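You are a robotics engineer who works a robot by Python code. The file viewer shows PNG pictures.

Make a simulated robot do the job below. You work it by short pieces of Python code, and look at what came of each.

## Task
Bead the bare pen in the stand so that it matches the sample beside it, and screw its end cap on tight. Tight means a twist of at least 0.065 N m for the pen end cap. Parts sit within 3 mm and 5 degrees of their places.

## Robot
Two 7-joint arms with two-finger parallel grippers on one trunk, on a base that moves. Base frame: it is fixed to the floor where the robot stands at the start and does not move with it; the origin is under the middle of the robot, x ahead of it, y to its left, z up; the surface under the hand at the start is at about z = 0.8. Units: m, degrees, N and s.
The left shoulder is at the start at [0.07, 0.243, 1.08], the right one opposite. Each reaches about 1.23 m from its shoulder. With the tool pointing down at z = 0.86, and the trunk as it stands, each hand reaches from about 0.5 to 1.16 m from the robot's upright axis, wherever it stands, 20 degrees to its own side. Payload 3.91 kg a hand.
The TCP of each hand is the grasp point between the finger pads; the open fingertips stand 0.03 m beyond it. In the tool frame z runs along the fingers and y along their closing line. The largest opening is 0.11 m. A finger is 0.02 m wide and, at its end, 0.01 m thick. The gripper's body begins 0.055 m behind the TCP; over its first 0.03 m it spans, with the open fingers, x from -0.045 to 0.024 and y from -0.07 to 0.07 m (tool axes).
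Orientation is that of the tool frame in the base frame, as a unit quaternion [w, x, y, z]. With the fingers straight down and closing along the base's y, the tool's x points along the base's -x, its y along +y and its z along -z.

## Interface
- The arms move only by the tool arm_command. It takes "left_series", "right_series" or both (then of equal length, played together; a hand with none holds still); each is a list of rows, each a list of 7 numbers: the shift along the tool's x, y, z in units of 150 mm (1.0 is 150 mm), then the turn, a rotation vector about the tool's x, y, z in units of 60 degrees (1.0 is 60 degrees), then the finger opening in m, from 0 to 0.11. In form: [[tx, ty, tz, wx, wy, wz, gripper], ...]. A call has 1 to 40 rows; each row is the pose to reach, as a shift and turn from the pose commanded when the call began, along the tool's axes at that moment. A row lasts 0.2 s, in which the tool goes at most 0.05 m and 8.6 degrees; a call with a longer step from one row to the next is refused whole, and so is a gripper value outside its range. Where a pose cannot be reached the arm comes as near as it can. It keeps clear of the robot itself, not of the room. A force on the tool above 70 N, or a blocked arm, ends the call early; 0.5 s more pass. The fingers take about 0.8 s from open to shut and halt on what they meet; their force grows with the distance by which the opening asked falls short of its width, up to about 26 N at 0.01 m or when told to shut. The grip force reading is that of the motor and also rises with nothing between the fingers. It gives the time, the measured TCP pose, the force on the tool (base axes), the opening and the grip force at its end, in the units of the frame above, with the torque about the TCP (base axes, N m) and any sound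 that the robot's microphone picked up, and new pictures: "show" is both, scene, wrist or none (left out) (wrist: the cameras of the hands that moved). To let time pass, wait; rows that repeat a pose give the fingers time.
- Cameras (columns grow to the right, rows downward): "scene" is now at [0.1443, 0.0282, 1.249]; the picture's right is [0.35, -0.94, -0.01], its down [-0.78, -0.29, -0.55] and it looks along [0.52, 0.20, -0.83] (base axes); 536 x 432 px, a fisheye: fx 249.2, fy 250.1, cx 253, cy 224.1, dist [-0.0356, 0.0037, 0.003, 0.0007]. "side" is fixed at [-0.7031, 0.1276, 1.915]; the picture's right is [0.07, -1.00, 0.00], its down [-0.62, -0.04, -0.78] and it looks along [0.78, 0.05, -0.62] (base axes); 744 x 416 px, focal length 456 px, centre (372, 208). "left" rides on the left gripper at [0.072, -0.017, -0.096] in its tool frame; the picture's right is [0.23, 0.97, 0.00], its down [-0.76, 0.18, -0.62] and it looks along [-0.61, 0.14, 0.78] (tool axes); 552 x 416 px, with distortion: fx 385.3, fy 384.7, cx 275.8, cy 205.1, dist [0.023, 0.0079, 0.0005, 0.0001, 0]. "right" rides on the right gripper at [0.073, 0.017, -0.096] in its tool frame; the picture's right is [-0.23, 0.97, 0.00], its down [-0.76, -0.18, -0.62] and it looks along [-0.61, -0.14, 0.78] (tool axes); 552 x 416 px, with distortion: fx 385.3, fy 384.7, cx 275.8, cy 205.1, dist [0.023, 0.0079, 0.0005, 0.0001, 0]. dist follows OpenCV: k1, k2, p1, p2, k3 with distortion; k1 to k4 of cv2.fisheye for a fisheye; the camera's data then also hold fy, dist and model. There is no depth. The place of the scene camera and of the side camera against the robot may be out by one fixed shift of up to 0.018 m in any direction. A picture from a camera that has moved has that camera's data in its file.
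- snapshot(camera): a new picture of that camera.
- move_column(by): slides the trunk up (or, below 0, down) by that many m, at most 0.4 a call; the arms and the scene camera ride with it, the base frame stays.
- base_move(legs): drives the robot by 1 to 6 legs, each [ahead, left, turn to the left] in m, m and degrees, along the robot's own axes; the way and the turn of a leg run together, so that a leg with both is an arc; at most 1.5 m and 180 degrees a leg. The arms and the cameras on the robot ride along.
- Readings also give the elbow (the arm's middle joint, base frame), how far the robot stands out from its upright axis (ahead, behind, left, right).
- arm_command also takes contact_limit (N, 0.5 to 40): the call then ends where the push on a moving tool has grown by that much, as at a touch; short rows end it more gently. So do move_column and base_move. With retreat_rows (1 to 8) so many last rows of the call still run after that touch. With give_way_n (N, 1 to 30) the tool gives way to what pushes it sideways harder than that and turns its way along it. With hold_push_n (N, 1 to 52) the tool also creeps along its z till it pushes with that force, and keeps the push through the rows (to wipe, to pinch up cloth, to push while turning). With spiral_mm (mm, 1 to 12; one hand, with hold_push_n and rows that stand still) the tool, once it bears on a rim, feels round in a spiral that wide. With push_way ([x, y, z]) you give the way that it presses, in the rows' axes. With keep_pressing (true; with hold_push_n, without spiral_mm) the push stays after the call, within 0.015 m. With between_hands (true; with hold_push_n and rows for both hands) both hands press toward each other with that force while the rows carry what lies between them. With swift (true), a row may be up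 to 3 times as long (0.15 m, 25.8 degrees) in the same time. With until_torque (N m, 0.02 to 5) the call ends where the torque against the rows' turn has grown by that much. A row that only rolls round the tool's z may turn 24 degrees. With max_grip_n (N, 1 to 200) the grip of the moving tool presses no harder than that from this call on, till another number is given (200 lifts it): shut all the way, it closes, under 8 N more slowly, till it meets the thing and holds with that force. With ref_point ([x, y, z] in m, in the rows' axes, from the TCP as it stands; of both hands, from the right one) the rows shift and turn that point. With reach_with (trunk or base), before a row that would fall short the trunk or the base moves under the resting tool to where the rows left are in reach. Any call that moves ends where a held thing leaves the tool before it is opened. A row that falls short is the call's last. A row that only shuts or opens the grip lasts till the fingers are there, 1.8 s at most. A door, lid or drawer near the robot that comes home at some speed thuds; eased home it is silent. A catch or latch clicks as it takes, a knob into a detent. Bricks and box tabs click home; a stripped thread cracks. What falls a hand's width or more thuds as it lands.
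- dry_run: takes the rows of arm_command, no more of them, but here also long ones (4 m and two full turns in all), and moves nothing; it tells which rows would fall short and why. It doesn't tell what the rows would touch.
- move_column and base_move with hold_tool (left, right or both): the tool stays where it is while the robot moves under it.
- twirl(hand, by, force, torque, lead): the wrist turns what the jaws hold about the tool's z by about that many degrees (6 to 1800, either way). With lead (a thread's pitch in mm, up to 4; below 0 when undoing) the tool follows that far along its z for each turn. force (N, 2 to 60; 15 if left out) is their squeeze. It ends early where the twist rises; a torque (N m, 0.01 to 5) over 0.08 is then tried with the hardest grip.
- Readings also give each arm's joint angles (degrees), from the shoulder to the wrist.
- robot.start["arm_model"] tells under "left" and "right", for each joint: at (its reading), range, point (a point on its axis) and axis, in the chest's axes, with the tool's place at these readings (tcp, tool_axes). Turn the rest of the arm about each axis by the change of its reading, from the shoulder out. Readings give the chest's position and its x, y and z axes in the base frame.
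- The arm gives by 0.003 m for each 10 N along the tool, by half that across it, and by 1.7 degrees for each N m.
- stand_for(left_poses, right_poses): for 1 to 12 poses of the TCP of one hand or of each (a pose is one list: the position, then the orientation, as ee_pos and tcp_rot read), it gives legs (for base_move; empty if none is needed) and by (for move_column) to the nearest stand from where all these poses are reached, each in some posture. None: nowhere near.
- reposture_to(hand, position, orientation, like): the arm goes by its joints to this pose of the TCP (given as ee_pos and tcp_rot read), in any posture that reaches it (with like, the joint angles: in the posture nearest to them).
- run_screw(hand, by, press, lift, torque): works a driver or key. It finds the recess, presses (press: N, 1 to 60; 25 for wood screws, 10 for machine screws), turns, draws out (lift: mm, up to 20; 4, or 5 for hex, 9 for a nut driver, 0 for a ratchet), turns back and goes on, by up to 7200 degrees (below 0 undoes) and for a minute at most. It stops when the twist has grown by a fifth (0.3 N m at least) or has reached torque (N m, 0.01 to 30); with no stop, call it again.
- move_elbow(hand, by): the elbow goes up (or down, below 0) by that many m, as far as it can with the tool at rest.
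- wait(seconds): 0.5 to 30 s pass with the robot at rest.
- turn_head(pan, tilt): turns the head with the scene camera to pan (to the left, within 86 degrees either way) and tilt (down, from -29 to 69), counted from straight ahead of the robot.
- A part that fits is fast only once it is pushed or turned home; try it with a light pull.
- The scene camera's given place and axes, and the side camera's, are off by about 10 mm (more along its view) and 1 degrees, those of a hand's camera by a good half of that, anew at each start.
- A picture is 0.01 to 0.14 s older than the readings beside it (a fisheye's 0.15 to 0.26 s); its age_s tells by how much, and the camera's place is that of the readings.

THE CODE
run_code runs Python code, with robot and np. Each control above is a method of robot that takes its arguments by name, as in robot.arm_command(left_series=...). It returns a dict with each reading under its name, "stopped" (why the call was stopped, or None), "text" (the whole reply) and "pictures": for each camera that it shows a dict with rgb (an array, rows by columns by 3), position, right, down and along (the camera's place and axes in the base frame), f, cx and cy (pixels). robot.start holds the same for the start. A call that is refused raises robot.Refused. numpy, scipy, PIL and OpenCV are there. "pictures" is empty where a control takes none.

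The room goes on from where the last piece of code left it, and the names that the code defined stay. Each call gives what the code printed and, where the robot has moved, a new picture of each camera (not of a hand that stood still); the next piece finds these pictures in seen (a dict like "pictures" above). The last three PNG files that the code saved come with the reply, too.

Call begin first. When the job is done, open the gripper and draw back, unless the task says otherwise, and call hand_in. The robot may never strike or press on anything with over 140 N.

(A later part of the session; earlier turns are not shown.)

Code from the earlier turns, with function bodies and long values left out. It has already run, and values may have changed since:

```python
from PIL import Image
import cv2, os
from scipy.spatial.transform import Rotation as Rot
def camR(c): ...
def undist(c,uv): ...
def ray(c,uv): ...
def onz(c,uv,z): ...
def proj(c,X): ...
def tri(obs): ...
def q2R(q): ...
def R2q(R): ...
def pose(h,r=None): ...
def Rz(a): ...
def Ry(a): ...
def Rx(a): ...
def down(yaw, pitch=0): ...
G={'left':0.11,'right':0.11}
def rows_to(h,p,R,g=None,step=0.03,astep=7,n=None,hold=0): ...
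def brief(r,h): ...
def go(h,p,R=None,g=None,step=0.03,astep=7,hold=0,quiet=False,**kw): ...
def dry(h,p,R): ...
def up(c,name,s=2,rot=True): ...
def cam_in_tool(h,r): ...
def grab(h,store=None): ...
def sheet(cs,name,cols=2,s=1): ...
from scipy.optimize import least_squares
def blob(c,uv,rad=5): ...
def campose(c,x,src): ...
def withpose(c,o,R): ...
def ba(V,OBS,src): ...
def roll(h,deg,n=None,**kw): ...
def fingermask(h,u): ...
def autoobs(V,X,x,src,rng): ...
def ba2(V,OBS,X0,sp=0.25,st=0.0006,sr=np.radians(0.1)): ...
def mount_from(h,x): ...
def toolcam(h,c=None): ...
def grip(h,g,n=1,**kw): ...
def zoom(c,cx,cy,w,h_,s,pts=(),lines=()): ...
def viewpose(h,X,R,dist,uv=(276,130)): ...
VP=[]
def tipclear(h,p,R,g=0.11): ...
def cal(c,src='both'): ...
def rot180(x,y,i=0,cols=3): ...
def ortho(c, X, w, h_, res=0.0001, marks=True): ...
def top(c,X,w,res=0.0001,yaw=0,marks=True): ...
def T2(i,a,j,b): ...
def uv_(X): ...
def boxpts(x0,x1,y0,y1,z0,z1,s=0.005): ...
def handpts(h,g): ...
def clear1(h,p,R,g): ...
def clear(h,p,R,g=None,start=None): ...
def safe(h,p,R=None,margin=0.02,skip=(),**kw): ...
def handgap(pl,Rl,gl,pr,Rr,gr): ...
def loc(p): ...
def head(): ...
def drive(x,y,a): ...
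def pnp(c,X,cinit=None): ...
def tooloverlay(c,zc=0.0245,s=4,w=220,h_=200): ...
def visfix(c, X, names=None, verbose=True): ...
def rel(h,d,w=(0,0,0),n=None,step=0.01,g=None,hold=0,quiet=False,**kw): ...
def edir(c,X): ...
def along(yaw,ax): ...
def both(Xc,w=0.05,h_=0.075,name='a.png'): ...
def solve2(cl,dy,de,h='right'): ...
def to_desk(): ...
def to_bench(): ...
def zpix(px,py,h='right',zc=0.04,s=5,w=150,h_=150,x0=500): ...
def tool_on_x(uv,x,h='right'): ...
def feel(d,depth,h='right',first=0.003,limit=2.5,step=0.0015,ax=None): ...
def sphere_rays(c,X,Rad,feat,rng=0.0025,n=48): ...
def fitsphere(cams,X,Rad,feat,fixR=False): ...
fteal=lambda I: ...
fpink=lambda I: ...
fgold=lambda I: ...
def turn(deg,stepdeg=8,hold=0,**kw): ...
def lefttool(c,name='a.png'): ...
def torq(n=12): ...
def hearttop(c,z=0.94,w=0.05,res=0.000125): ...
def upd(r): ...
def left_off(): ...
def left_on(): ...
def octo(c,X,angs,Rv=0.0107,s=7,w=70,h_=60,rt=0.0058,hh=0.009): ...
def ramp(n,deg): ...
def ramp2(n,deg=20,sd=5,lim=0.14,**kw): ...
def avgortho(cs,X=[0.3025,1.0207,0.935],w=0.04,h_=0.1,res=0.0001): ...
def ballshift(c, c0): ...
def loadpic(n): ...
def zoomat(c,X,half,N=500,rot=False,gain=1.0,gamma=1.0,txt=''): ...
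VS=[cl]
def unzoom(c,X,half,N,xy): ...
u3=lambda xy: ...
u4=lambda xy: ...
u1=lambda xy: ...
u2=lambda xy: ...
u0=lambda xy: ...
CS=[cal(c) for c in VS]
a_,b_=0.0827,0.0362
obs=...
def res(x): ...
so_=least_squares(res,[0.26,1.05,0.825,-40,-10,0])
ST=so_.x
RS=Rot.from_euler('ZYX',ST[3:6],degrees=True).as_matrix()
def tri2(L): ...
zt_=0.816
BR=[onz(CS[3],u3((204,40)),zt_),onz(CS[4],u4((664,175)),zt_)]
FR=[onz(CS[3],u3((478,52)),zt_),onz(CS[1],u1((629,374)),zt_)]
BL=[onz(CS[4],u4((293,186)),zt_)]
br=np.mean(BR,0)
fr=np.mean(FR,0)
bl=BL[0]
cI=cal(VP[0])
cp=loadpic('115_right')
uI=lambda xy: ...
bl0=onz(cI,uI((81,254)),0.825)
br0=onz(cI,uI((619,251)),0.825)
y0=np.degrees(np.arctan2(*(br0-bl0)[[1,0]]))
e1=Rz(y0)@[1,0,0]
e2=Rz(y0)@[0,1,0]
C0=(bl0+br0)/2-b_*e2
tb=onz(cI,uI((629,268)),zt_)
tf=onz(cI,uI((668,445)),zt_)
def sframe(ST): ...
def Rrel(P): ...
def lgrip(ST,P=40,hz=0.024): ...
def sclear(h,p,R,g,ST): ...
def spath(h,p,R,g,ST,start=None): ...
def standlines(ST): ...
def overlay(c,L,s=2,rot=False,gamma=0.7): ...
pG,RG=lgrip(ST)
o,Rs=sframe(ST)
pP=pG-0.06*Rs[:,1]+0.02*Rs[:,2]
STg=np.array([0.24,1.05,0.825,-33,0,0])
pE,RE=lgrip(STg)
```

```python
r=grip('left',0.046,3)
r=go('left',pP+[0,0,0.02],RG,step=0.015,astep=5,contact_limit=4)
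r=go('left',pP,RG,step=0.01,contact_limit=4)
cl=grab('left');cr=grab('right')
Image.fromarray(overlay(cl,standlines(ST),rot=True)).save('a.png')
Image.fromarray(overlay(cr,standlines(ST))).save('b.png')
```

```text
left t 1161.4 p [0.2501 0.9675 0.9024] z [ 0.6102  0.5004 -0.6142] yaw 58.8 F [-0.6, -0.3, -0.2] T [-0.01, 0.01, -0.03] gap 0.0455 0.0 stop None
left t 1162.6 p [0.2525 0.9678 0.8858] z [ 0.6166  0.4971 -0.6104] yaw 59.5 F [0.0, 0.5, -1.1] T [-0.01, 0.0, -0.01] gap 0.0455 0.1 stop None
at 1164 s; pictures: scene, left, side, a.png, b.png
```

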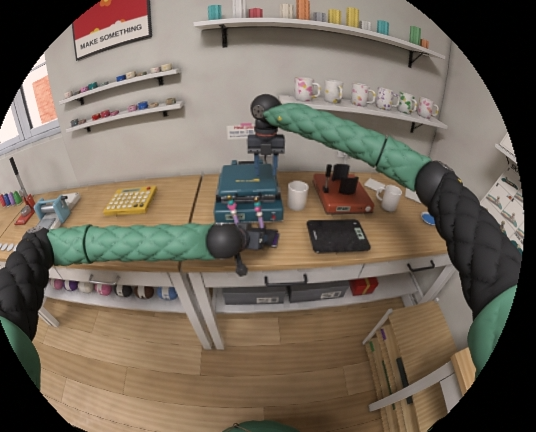

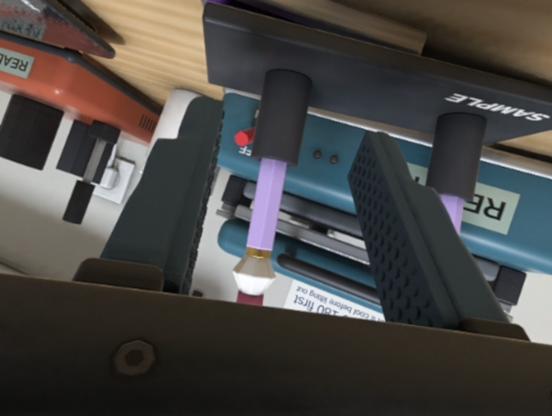

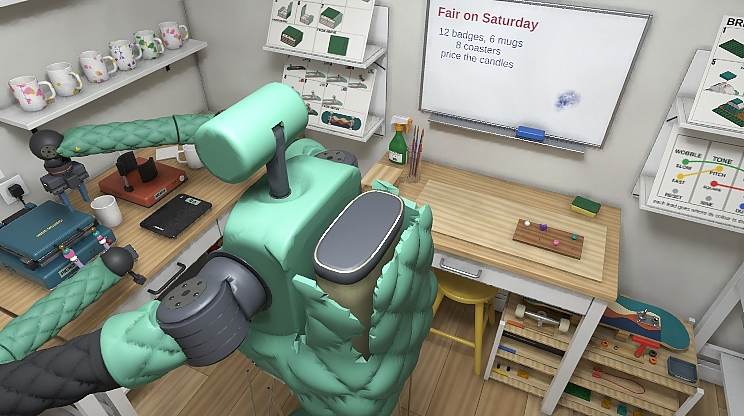

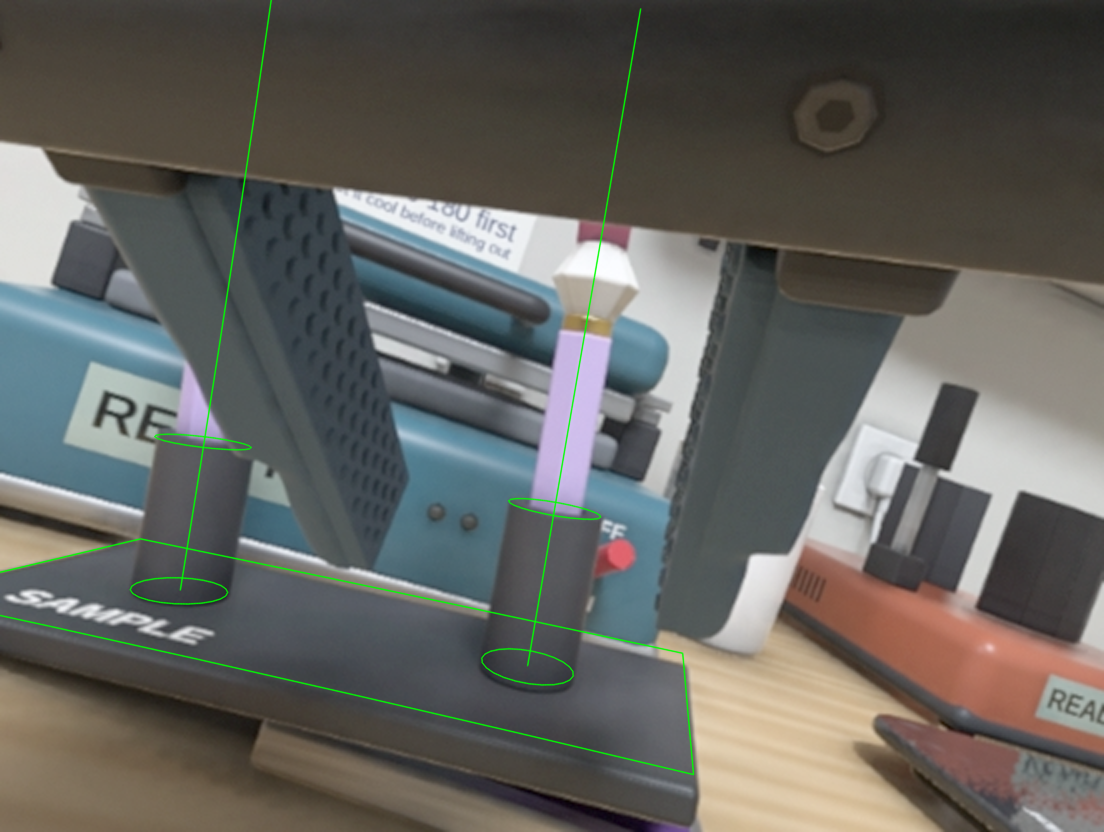

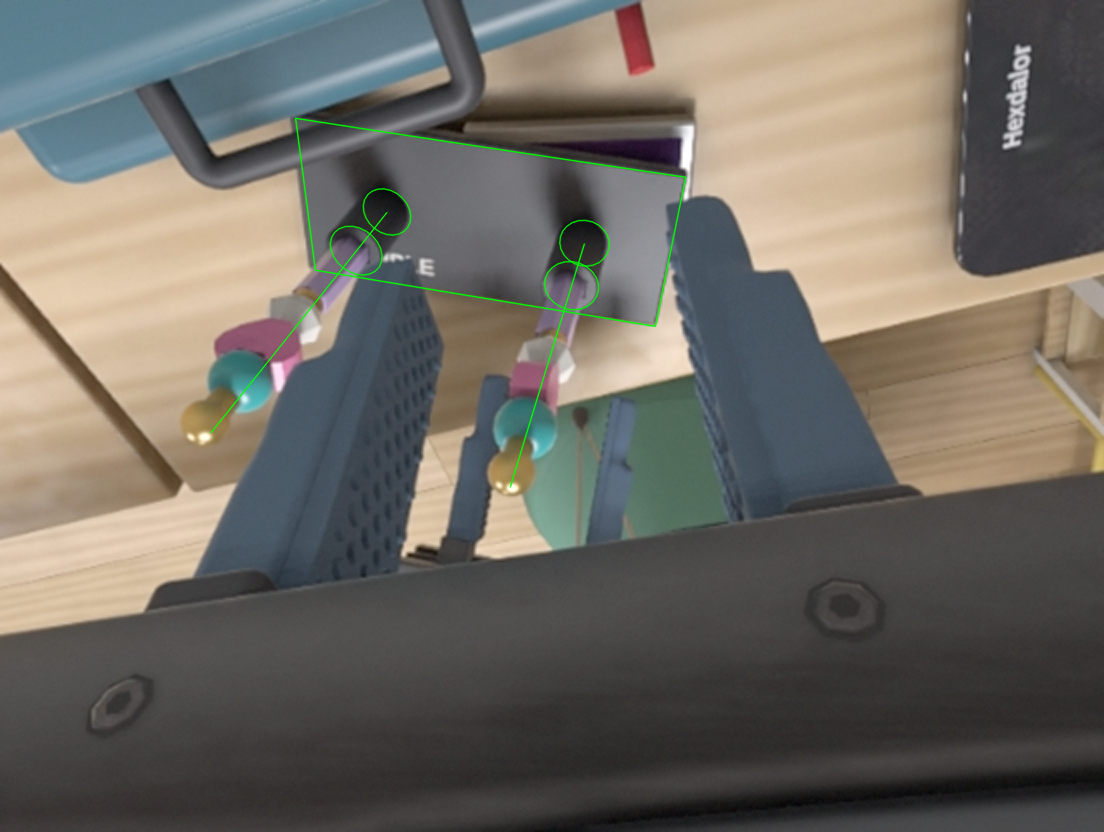

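```python
r=rel('left',pG-pose('left')[0],step=0.006,contact_limit=2.5)
cl=grab('left')
Image.fromarray(lefttool(cl)).save('a.png')
Image.fromarray(overlay(cl,standlines(ST),rot=True)).save('b.png')
```

```text
left t 1166.7 p [0.2941 1.011  0.8669] z [ 0.6166  0.4971 -0.6104] yaw 59.5 F [-0.1, 0.5, 0.0] T [0.02, 0.02, -0.02] gap 0.0455 0.1 stop None
at 1167 s; pictures: scene, left, side, a.png, b.png
```

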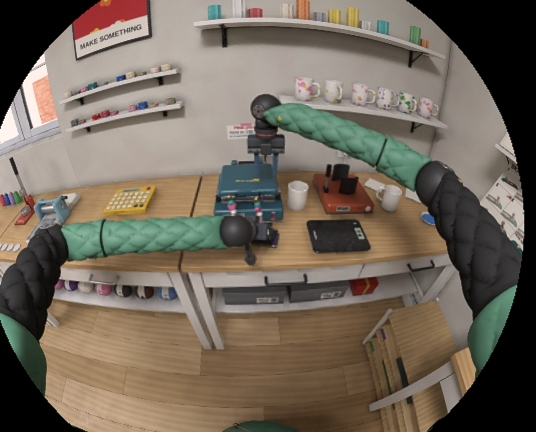

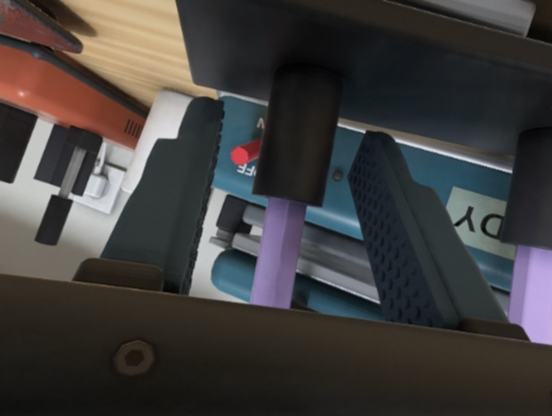

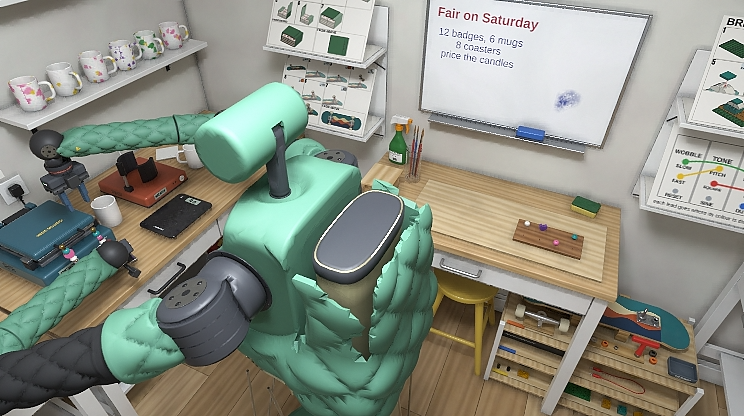

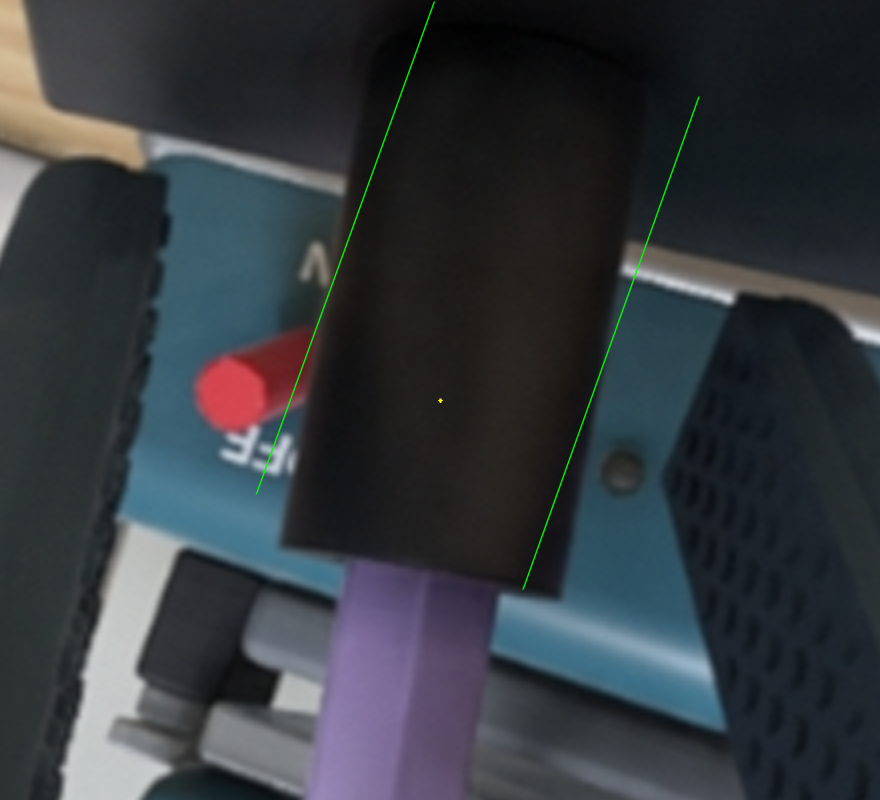

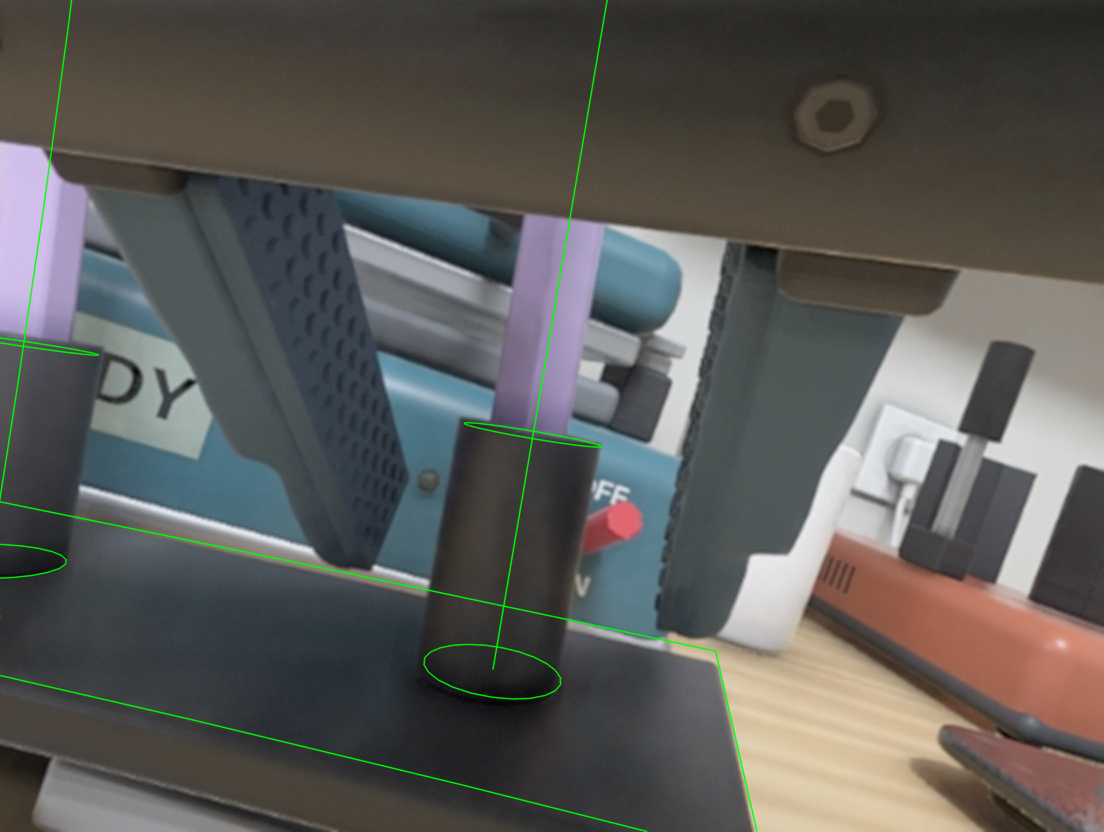

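```python
r=grip('right',0.11,4)
r=grip('left',0,1,max_grip_n=7);brief(r,'left')
r=grip('left',0,2,max_grip_n=200);brief(r,'left')
pl,Rl=pose('left');o,Rs=sframe(ST)
HS=(Rl.T@(o-pl),Rl.T@Rs)   # stand in hand
def stand_now():
    pl,Rl=pose('left');return np.r_[pl+Rl@HS[0],Rot.from_matrix(Rl@HS[1]).as_euler('ZYX',degrees=True)]
def hand_for(STt):
    o,Rs=sframe(STt);Rl=Rs@HS[1].T;return o-Rl@HS[0],Rl
def move_stand(STa,STb,n=4,**kw):
    # commanded change of the stand's pose from STa to STb
    pa,Ra=hand_for(STa);rows=[]
    for i in range(1,n+1):
        p,R=hand_for(np.array(STa)+(np.array(STb)-np.array(STa))*i/n)
        rows.append([float(v) for v in [*(Ra.T@(p-pa)/0.15),*(np.degrees(Rot.from_matrix(Ra.T@R).as_rotvec())/60),G['left']]])
    r=upd(robot.arm_command(left_series=rows+[rows[-1]]*2,**kw))
    print('stand',stand_now(),'F',r.get('left_mean force',r['left_ft_force']),'T',r['left_ft_torque'],'gap',r['left_finger_gap'],r['stopped'],[l for l in r['text'].split('\n') if 'sound' in l.lower() or 'heard' in l.lower()]);return r
piv=o+Rs@[0,0,-0.01]
LV=np.array([piv[0],piv[1],0.8245,ST[3],0,0])
cur=ST.copy()
for k in (1,2,3):
    nx=ST+(LV-ST)*k/3;r=move_stand(cur,nx,n=3,contact_limit=10);cur=nx
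    if r['stopped']: break
cl=grab('left');cr=grab('right')
Image.fromarray(overlay(cl,standlines(stand_now()),rot=True)).save('a.png')
Image.fromarray(overlay(cr,standlines(stand_now()))).save('b.png')
```

```text
left t 1171.3 p [0.2936 1.0113 0.8668] z [ 0.6108  0.5024 -0.6119] yaw 59.2 F [-2.6, 0.2, 0.0] T [0.07, 0.09, 0.04] gap 0.0213 5.7 stop None
left t 1171.8 p [0.2936 1.0111 0.8667] z [ 0.6084  0.507  -0.6106] yaw 58.6 F [-0.1, 3.3, 1.5] T [0.27, 0.43, 0.0] gap 0.0212 25.7 stop None
stand [  0.2747   1.0465   0.823  -42.8304  -7.3718   1.0523] F [-1.13, 2.32, 0.79] T [0.17, 0.02, -0.01] gap 0.0211 None []
stand [  0.276    1.0461   0.8242 -42.8286  -3.7952   0.4342] F [-2.1, 2.81, 0.15] T [0.16, 0.0, 0.05] gap 0.0211 None []
stand [  0.2774   1.0449   0.8237 -42.9564  -0.6313  -0.0268] F [-0.08, 1.39, -0.53] T [-0.05, 0.04, 0.03] gap 0.0211 None []
at 1176 s; pictures: scene, right, left, side, a.png, b.png
```

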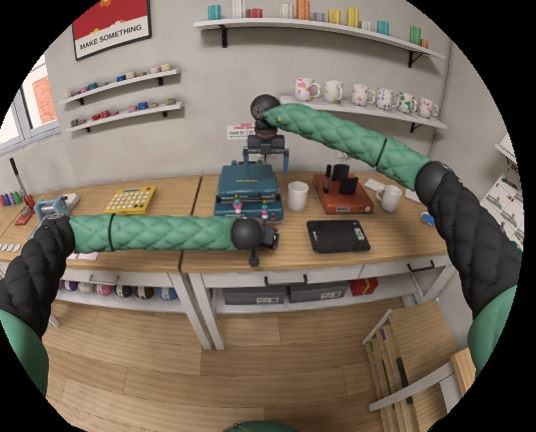

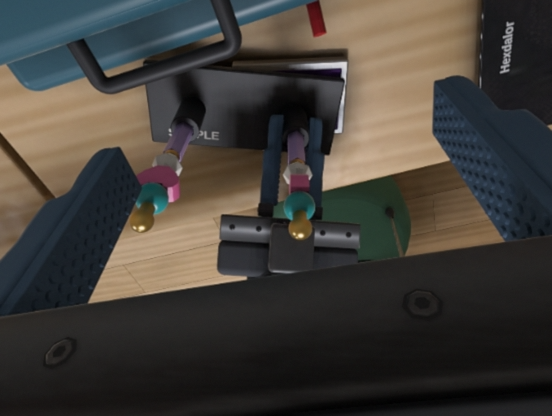

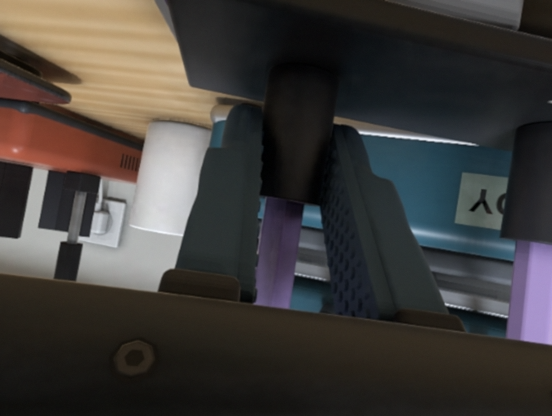

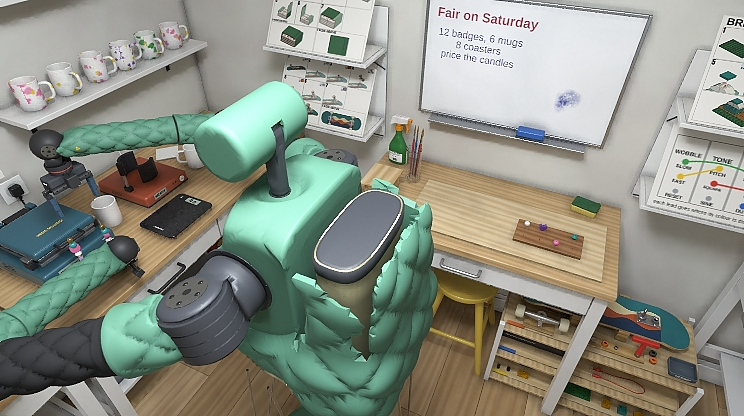

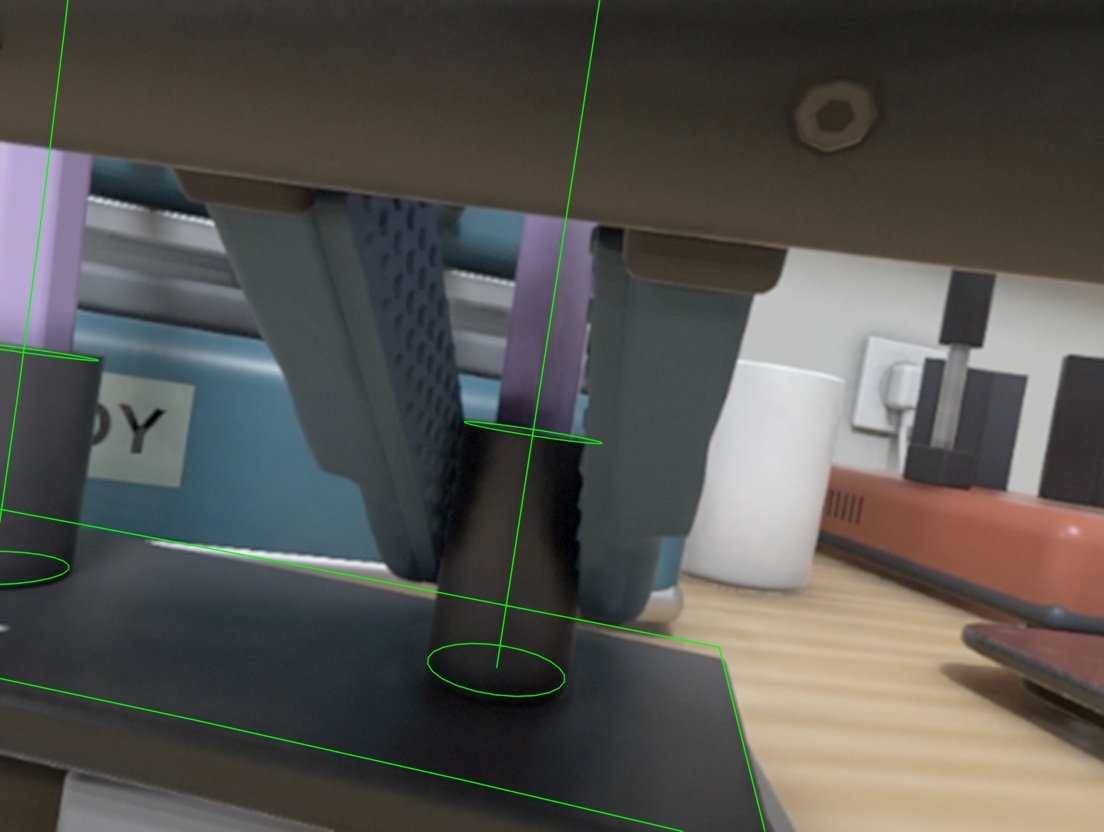

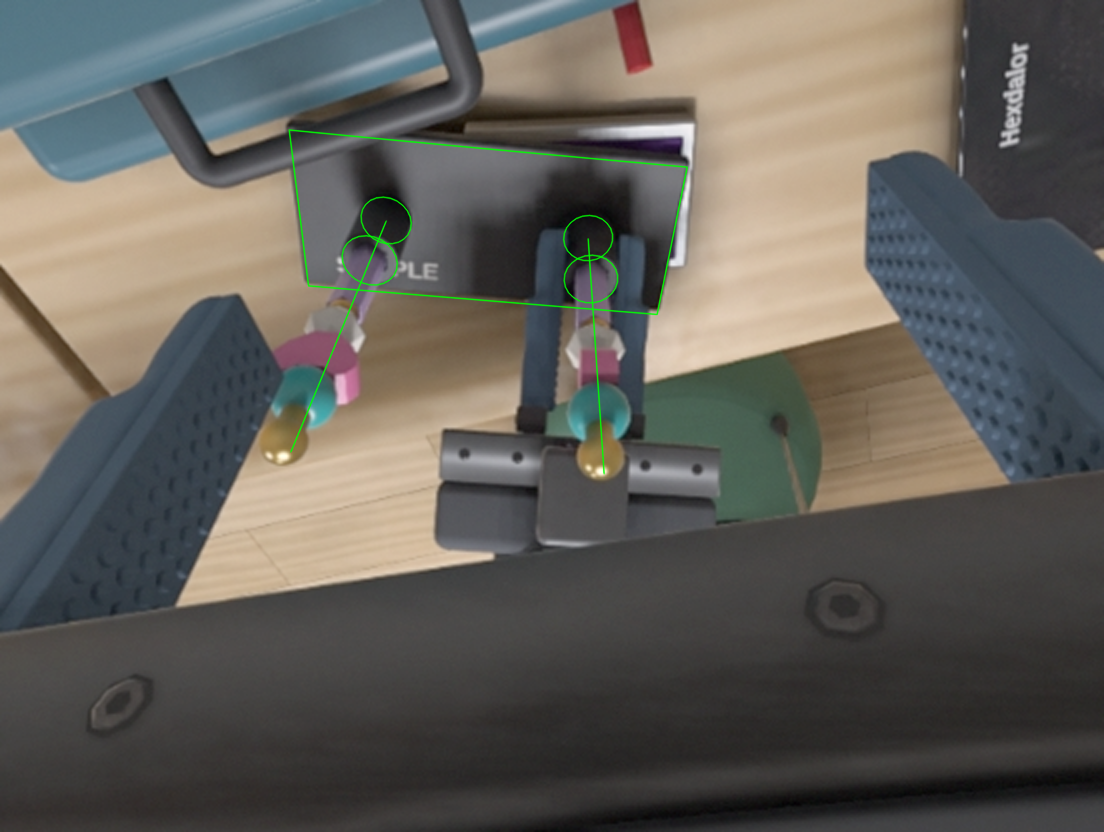

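```python
A1=cur.copy();A1[2]+=0.003;r=move_stand(cur,A1,n=3);cur=A1
tc_=np.array([0.315,1.0268]);e1t=np.array([np.cos(np.radians(-35.5)),np.sin(np.radians(-35.5))])
A2=np.array([*(tc_-0.030*e1t),A1[2]+0.001,-35.5,0,0]);print(A2)
print(spath('left',*hand_for(A2),0.022,A2))
if abs(r['left_finger_gap']-0.0211)<0.001:
    r=move_stand(cur,A2,n=6,contact_limit=6);cur=A2
cl=grab('left');cr=grab('right')
Image.fromarray(overlay(cl,standlines(stand_now()),rot=True)).save('a.png')
Image.fromarray(overlay(cr,standlines(stand_now()))).save('b.png')
```

```text
stand [  0.279    1.0442   0.824  -43.0295  -1.2915  -0.314 ] F [-0.34, -0.1, -2.29] T [-0.3, -0.17, 0.01] gap 0.0211 None []
[  0.2906   1.0442   0.8285 -35.5      0.       0.    ]
{'sample': 0.0146, 'mine': 0.0, 'plate': 0.0053, 'hot': 0.0535, 'sw': 0.0413, 'bench': 0.0218}
stand [  0.2921   1.044    0.8242 -35.6379  -1.3414  -0.4261] F [0.3, -0.14, -3.12] T [-0.35, -0.22, -0.03] gap 0.0211 None []
at 1180 s; pictures: scene, left, side, a.png, b.png
```

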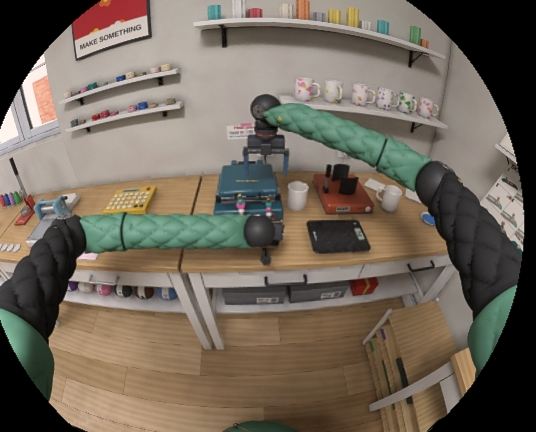

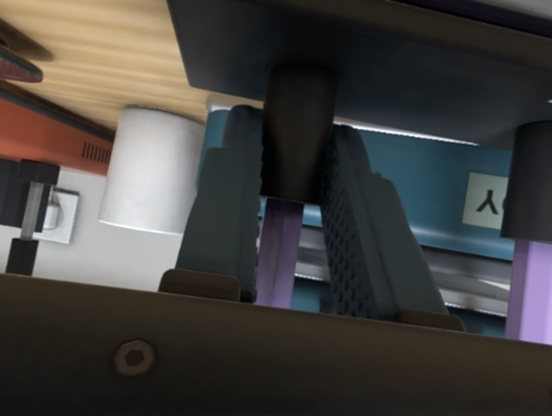

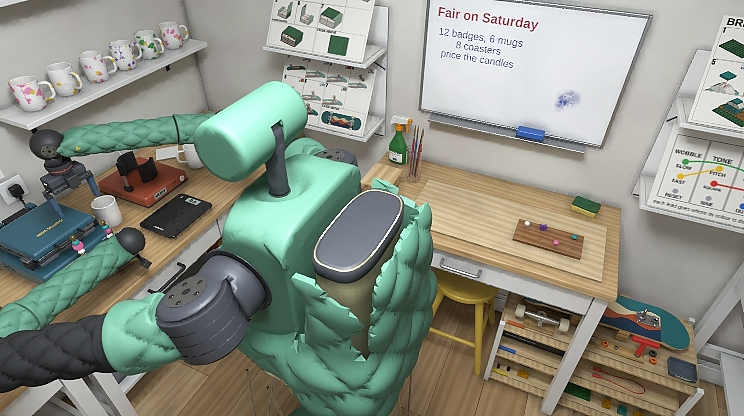

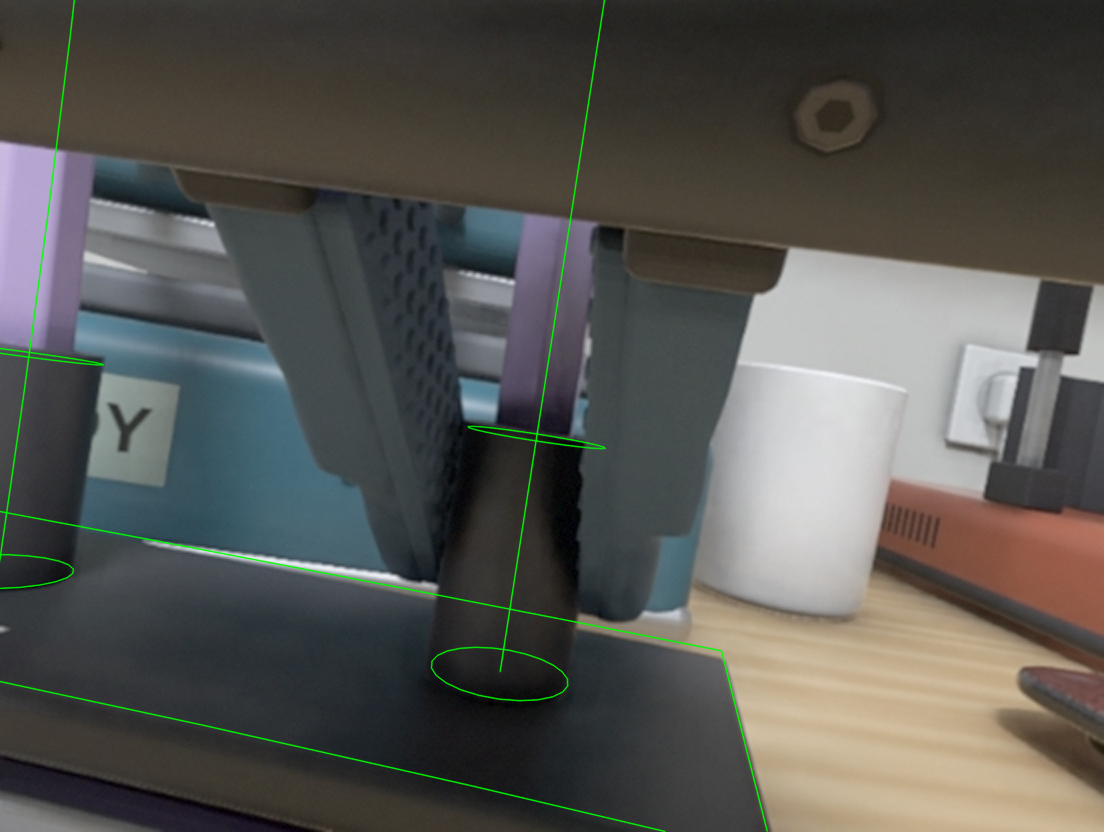

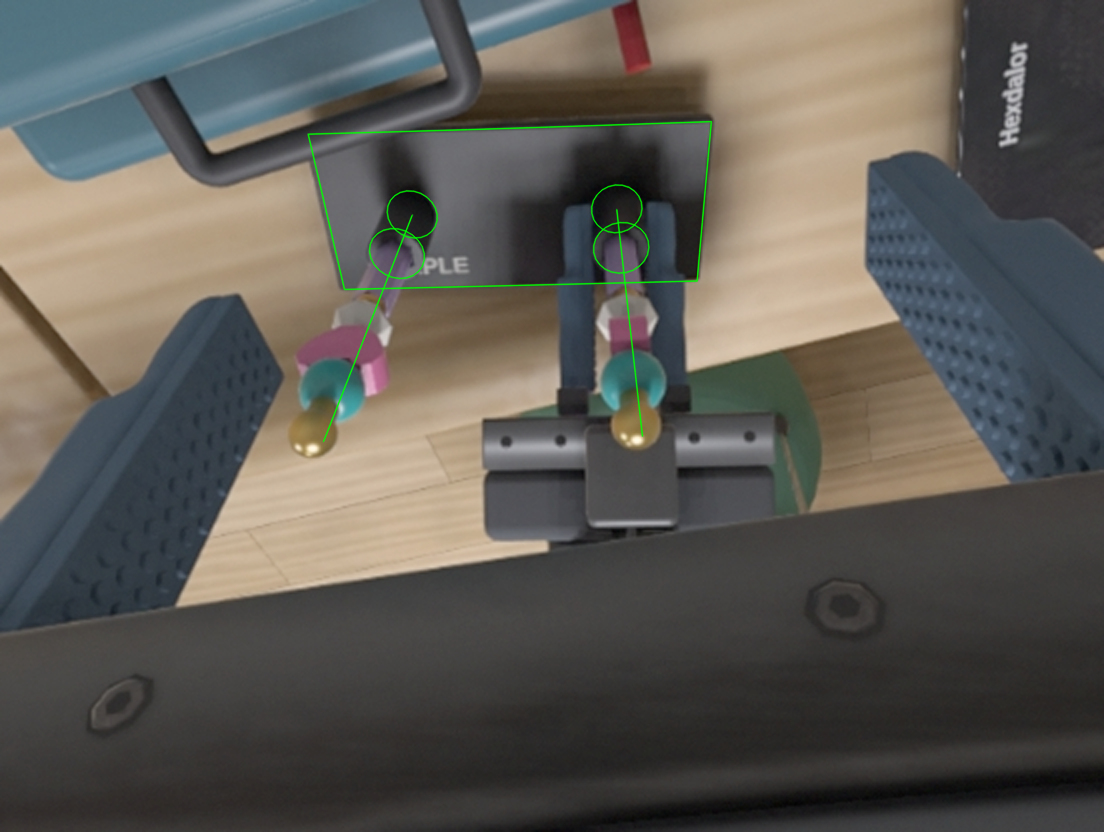

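```python
def strip(c,x0=200,x1=380,y0=30,y1=90,s=7,g=0.7):
    t=cv2.resize(c['rgb'][y0:y1,x0:x1],None,fx=s,fy=s,interpolation=cv2.INTER_CUBIC);return (255*(t/255.)**g).astype(np.uint8)
Image.fromarray(np.vstack([strip(VS[4]),strip(cr)])).save('a.png')
s2=robot.snapshot(camera='scene')['pictures']['scene'];s3=robot.snapshot(camera='side')['pictures']['side']
Image.fromarray(np.hstack([zoomat(s2,[0.28,1.03,0.82],0.14,600),zoomat(s3,[0.26,1.05,0.82],0.14,600)])).save('b.png')
```

```text
at 1180 s; pictures: a.png, b.png
```

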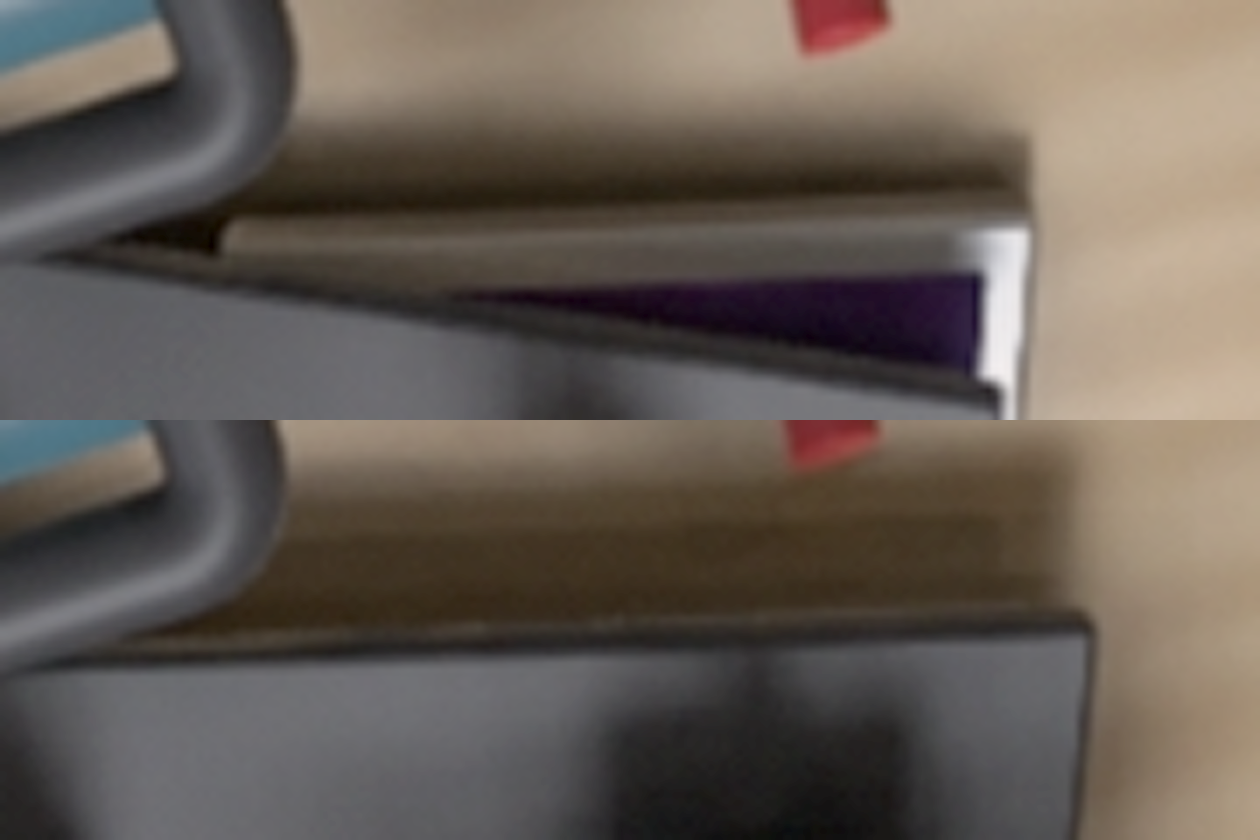

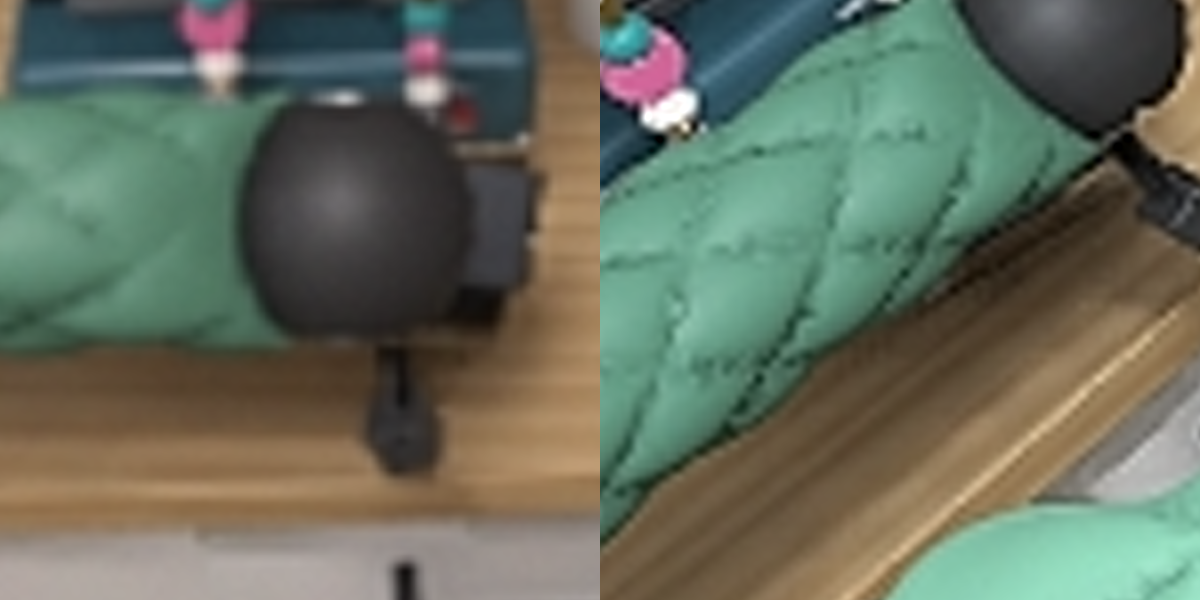

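```python
A3=cur.copy();A3[2]-=0.004;r=move_stand(cur,A3,n=3);cur=A3
r=grip('right',0.06,3)
r=turn(85,10)
R=down(160);pv=np.array([0.40,0.968,1.03])
print(clear('right',pv,R),handgap(*pose('left'),0.022,pv,R,0.06))
r=go('right',pv+[0,0,0.02],R,step=0.02);r=go('right',pv,R,step=0.02)
cr=grab('right')
Image.fromarray(overlay(cr,standlines(stand_now()))).save('a.png')
```

```text
stand [  0.2914   1.0439   0.8241 -35.8472  -0.5699  -0.1387] F [0.76, 1.61, 0.09] T [0.06, -0.02, -0.11] gap 0.0211 None []
right t 1188.4 p [0.3493 1.0942 1.0495] z [-0.003  -0.0056 -1.    ] yaw 159.6 F [-0.3, 0.3, -0.8] T [0.03, -0.03, 0.05] gap 0.0597 0.1 stop None
[79.7, 23.4, -73.2, 82.1, -101.5, 101.0, 144.6] ["right joints allow a turn about the tool's z of: [30.0, -310.0]"]
{'bare': 0.038, 'hot': 0.055} 0.04742286320556012
right t 1190.4 p [0.3991 0.9674 1.0496] z [ 0.0027  0.0036 -1.    ] yaw 160.1 F [-0.1, 0.4, 0.0] T [0.03, 0.02, -0.02] gap 0.0597 0.0 stop None
right t 1191.4 p [0.4013 0.9682 1.0304] z [ 0.0027  0.0036 -1.    ] yaw 160.1 F [0.0, -0.2, -1.4] T [-0.02, 0.0, -0.03] gap 0.0597 0.0 stop None
at 1192 s; pictures: scene, right, side, a.png
```

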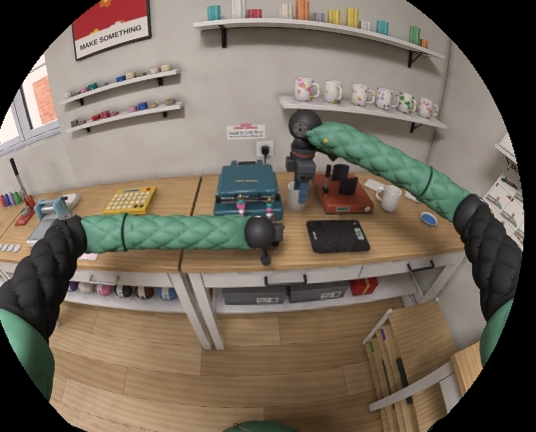

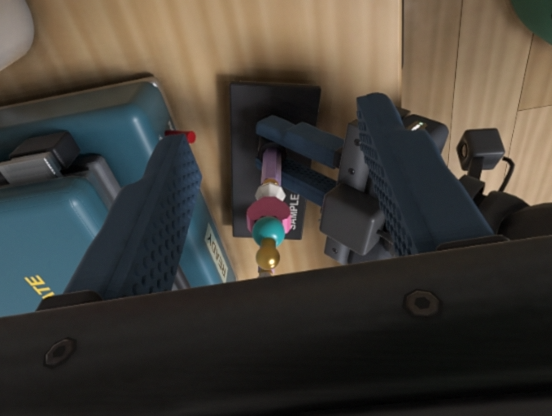

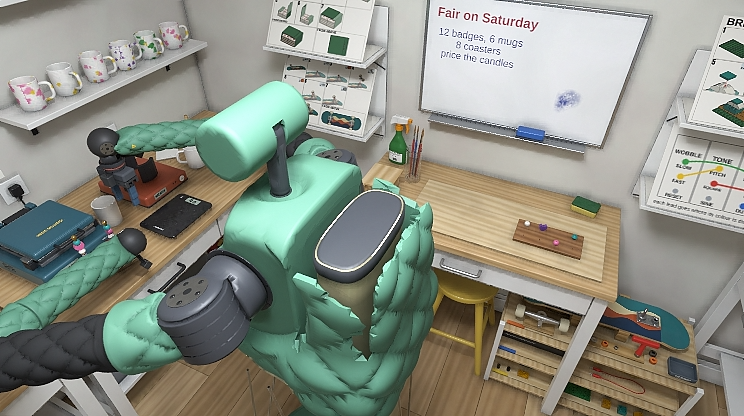

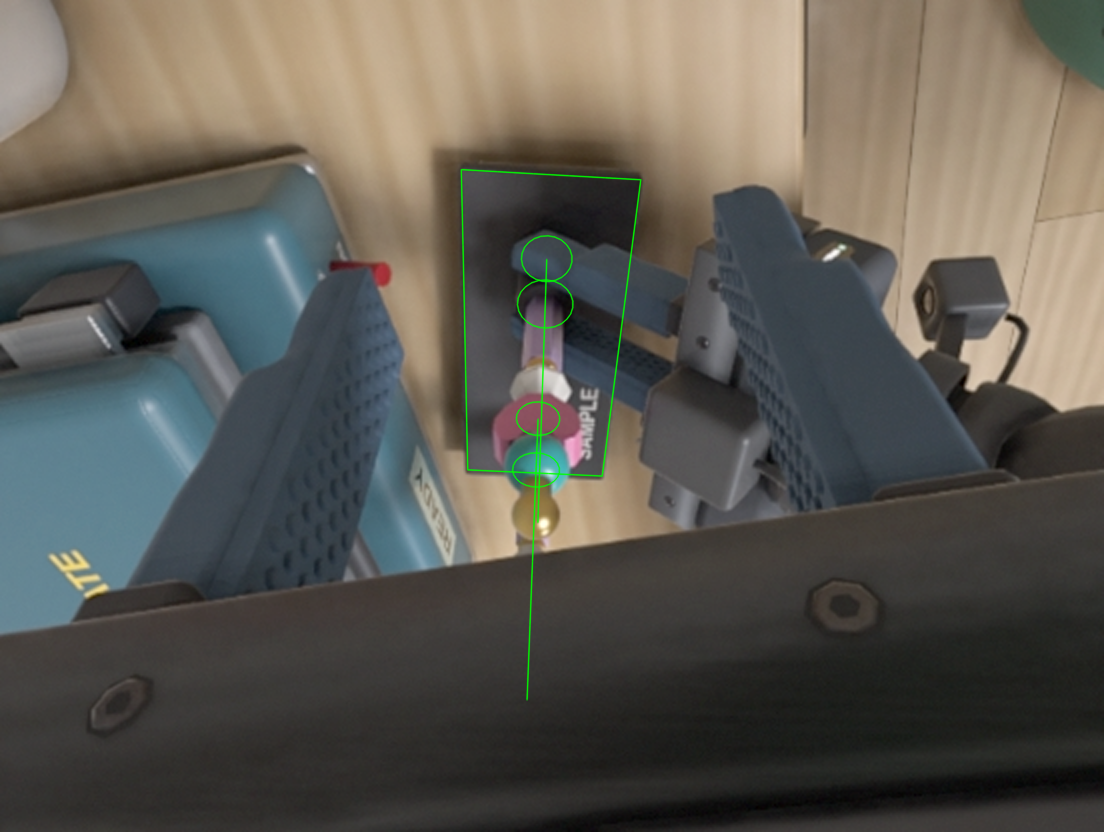

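```python
Xs_=np.array([0.35,1.0,0.81]);R=down(150,30);pv=viewpose('right',Xs_,R,0.29,uv=(276,120));print(pv,R[:,2])
print(spath('right',pv,R,0.06,stand_now()),handgap(*pose('left'),0.022,pv,R,0.06))
print(robot.dry_run(right_series=rows_to('right',pv,R))['text'][:400])
```

```text
[0.4582 0.9233 0.9247] [-0.433  0.25  -0.866]
{'mine': 0.0639, 'hot': 0.0645, 'bench': 0.0812} 0.06771909361517917
every row is in reach
at 1192 s; pictures: scene, side
```

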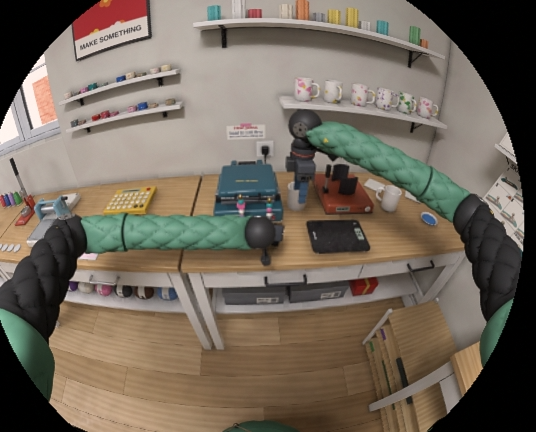

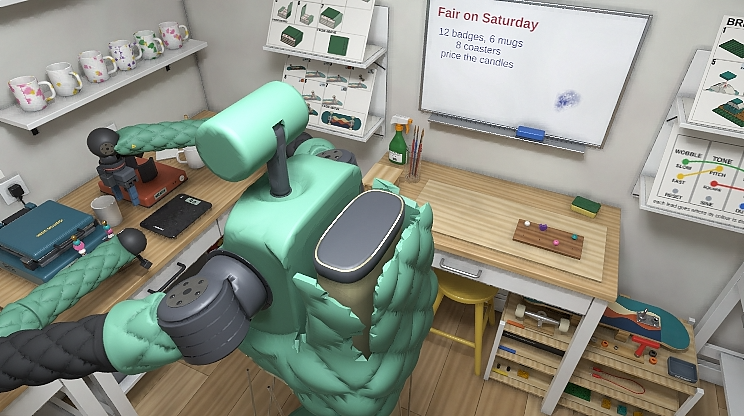

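```python
r=go('right',pv+[0,0,0.06],R,step=0.02,astep=6,contact_limit=6);r=go('right',pv,R,step=0.015,contact_limit=4)
cr=grab('right');cT0=cr
Image.fromarray(zoomat(cr,[0.33,1.01,0.82],0.08,900,rot=True,gamma=0.7)).save('a.png')
```

```text
right t 1195.8 p [0.4581 0.9238 0.9861] z [-0.432   0.246  -0.8677] yaw 149.4 F [-0.3, -0.5, 0.4] T [0.0, -0.02, 0.01] gap 0.0597 0.0 stop None
right t 1198.7 p [0.4589 0.9236 0.9238] z [-0.4337  0.2493 -0.8659] yaw 150.2 F [0.7, 0.8, -1.0] T [0.0, 0.01, 0.0] gap 0.0597 0.1 stop None
at 1199 s; pictures: scene, right, side, a.png
```

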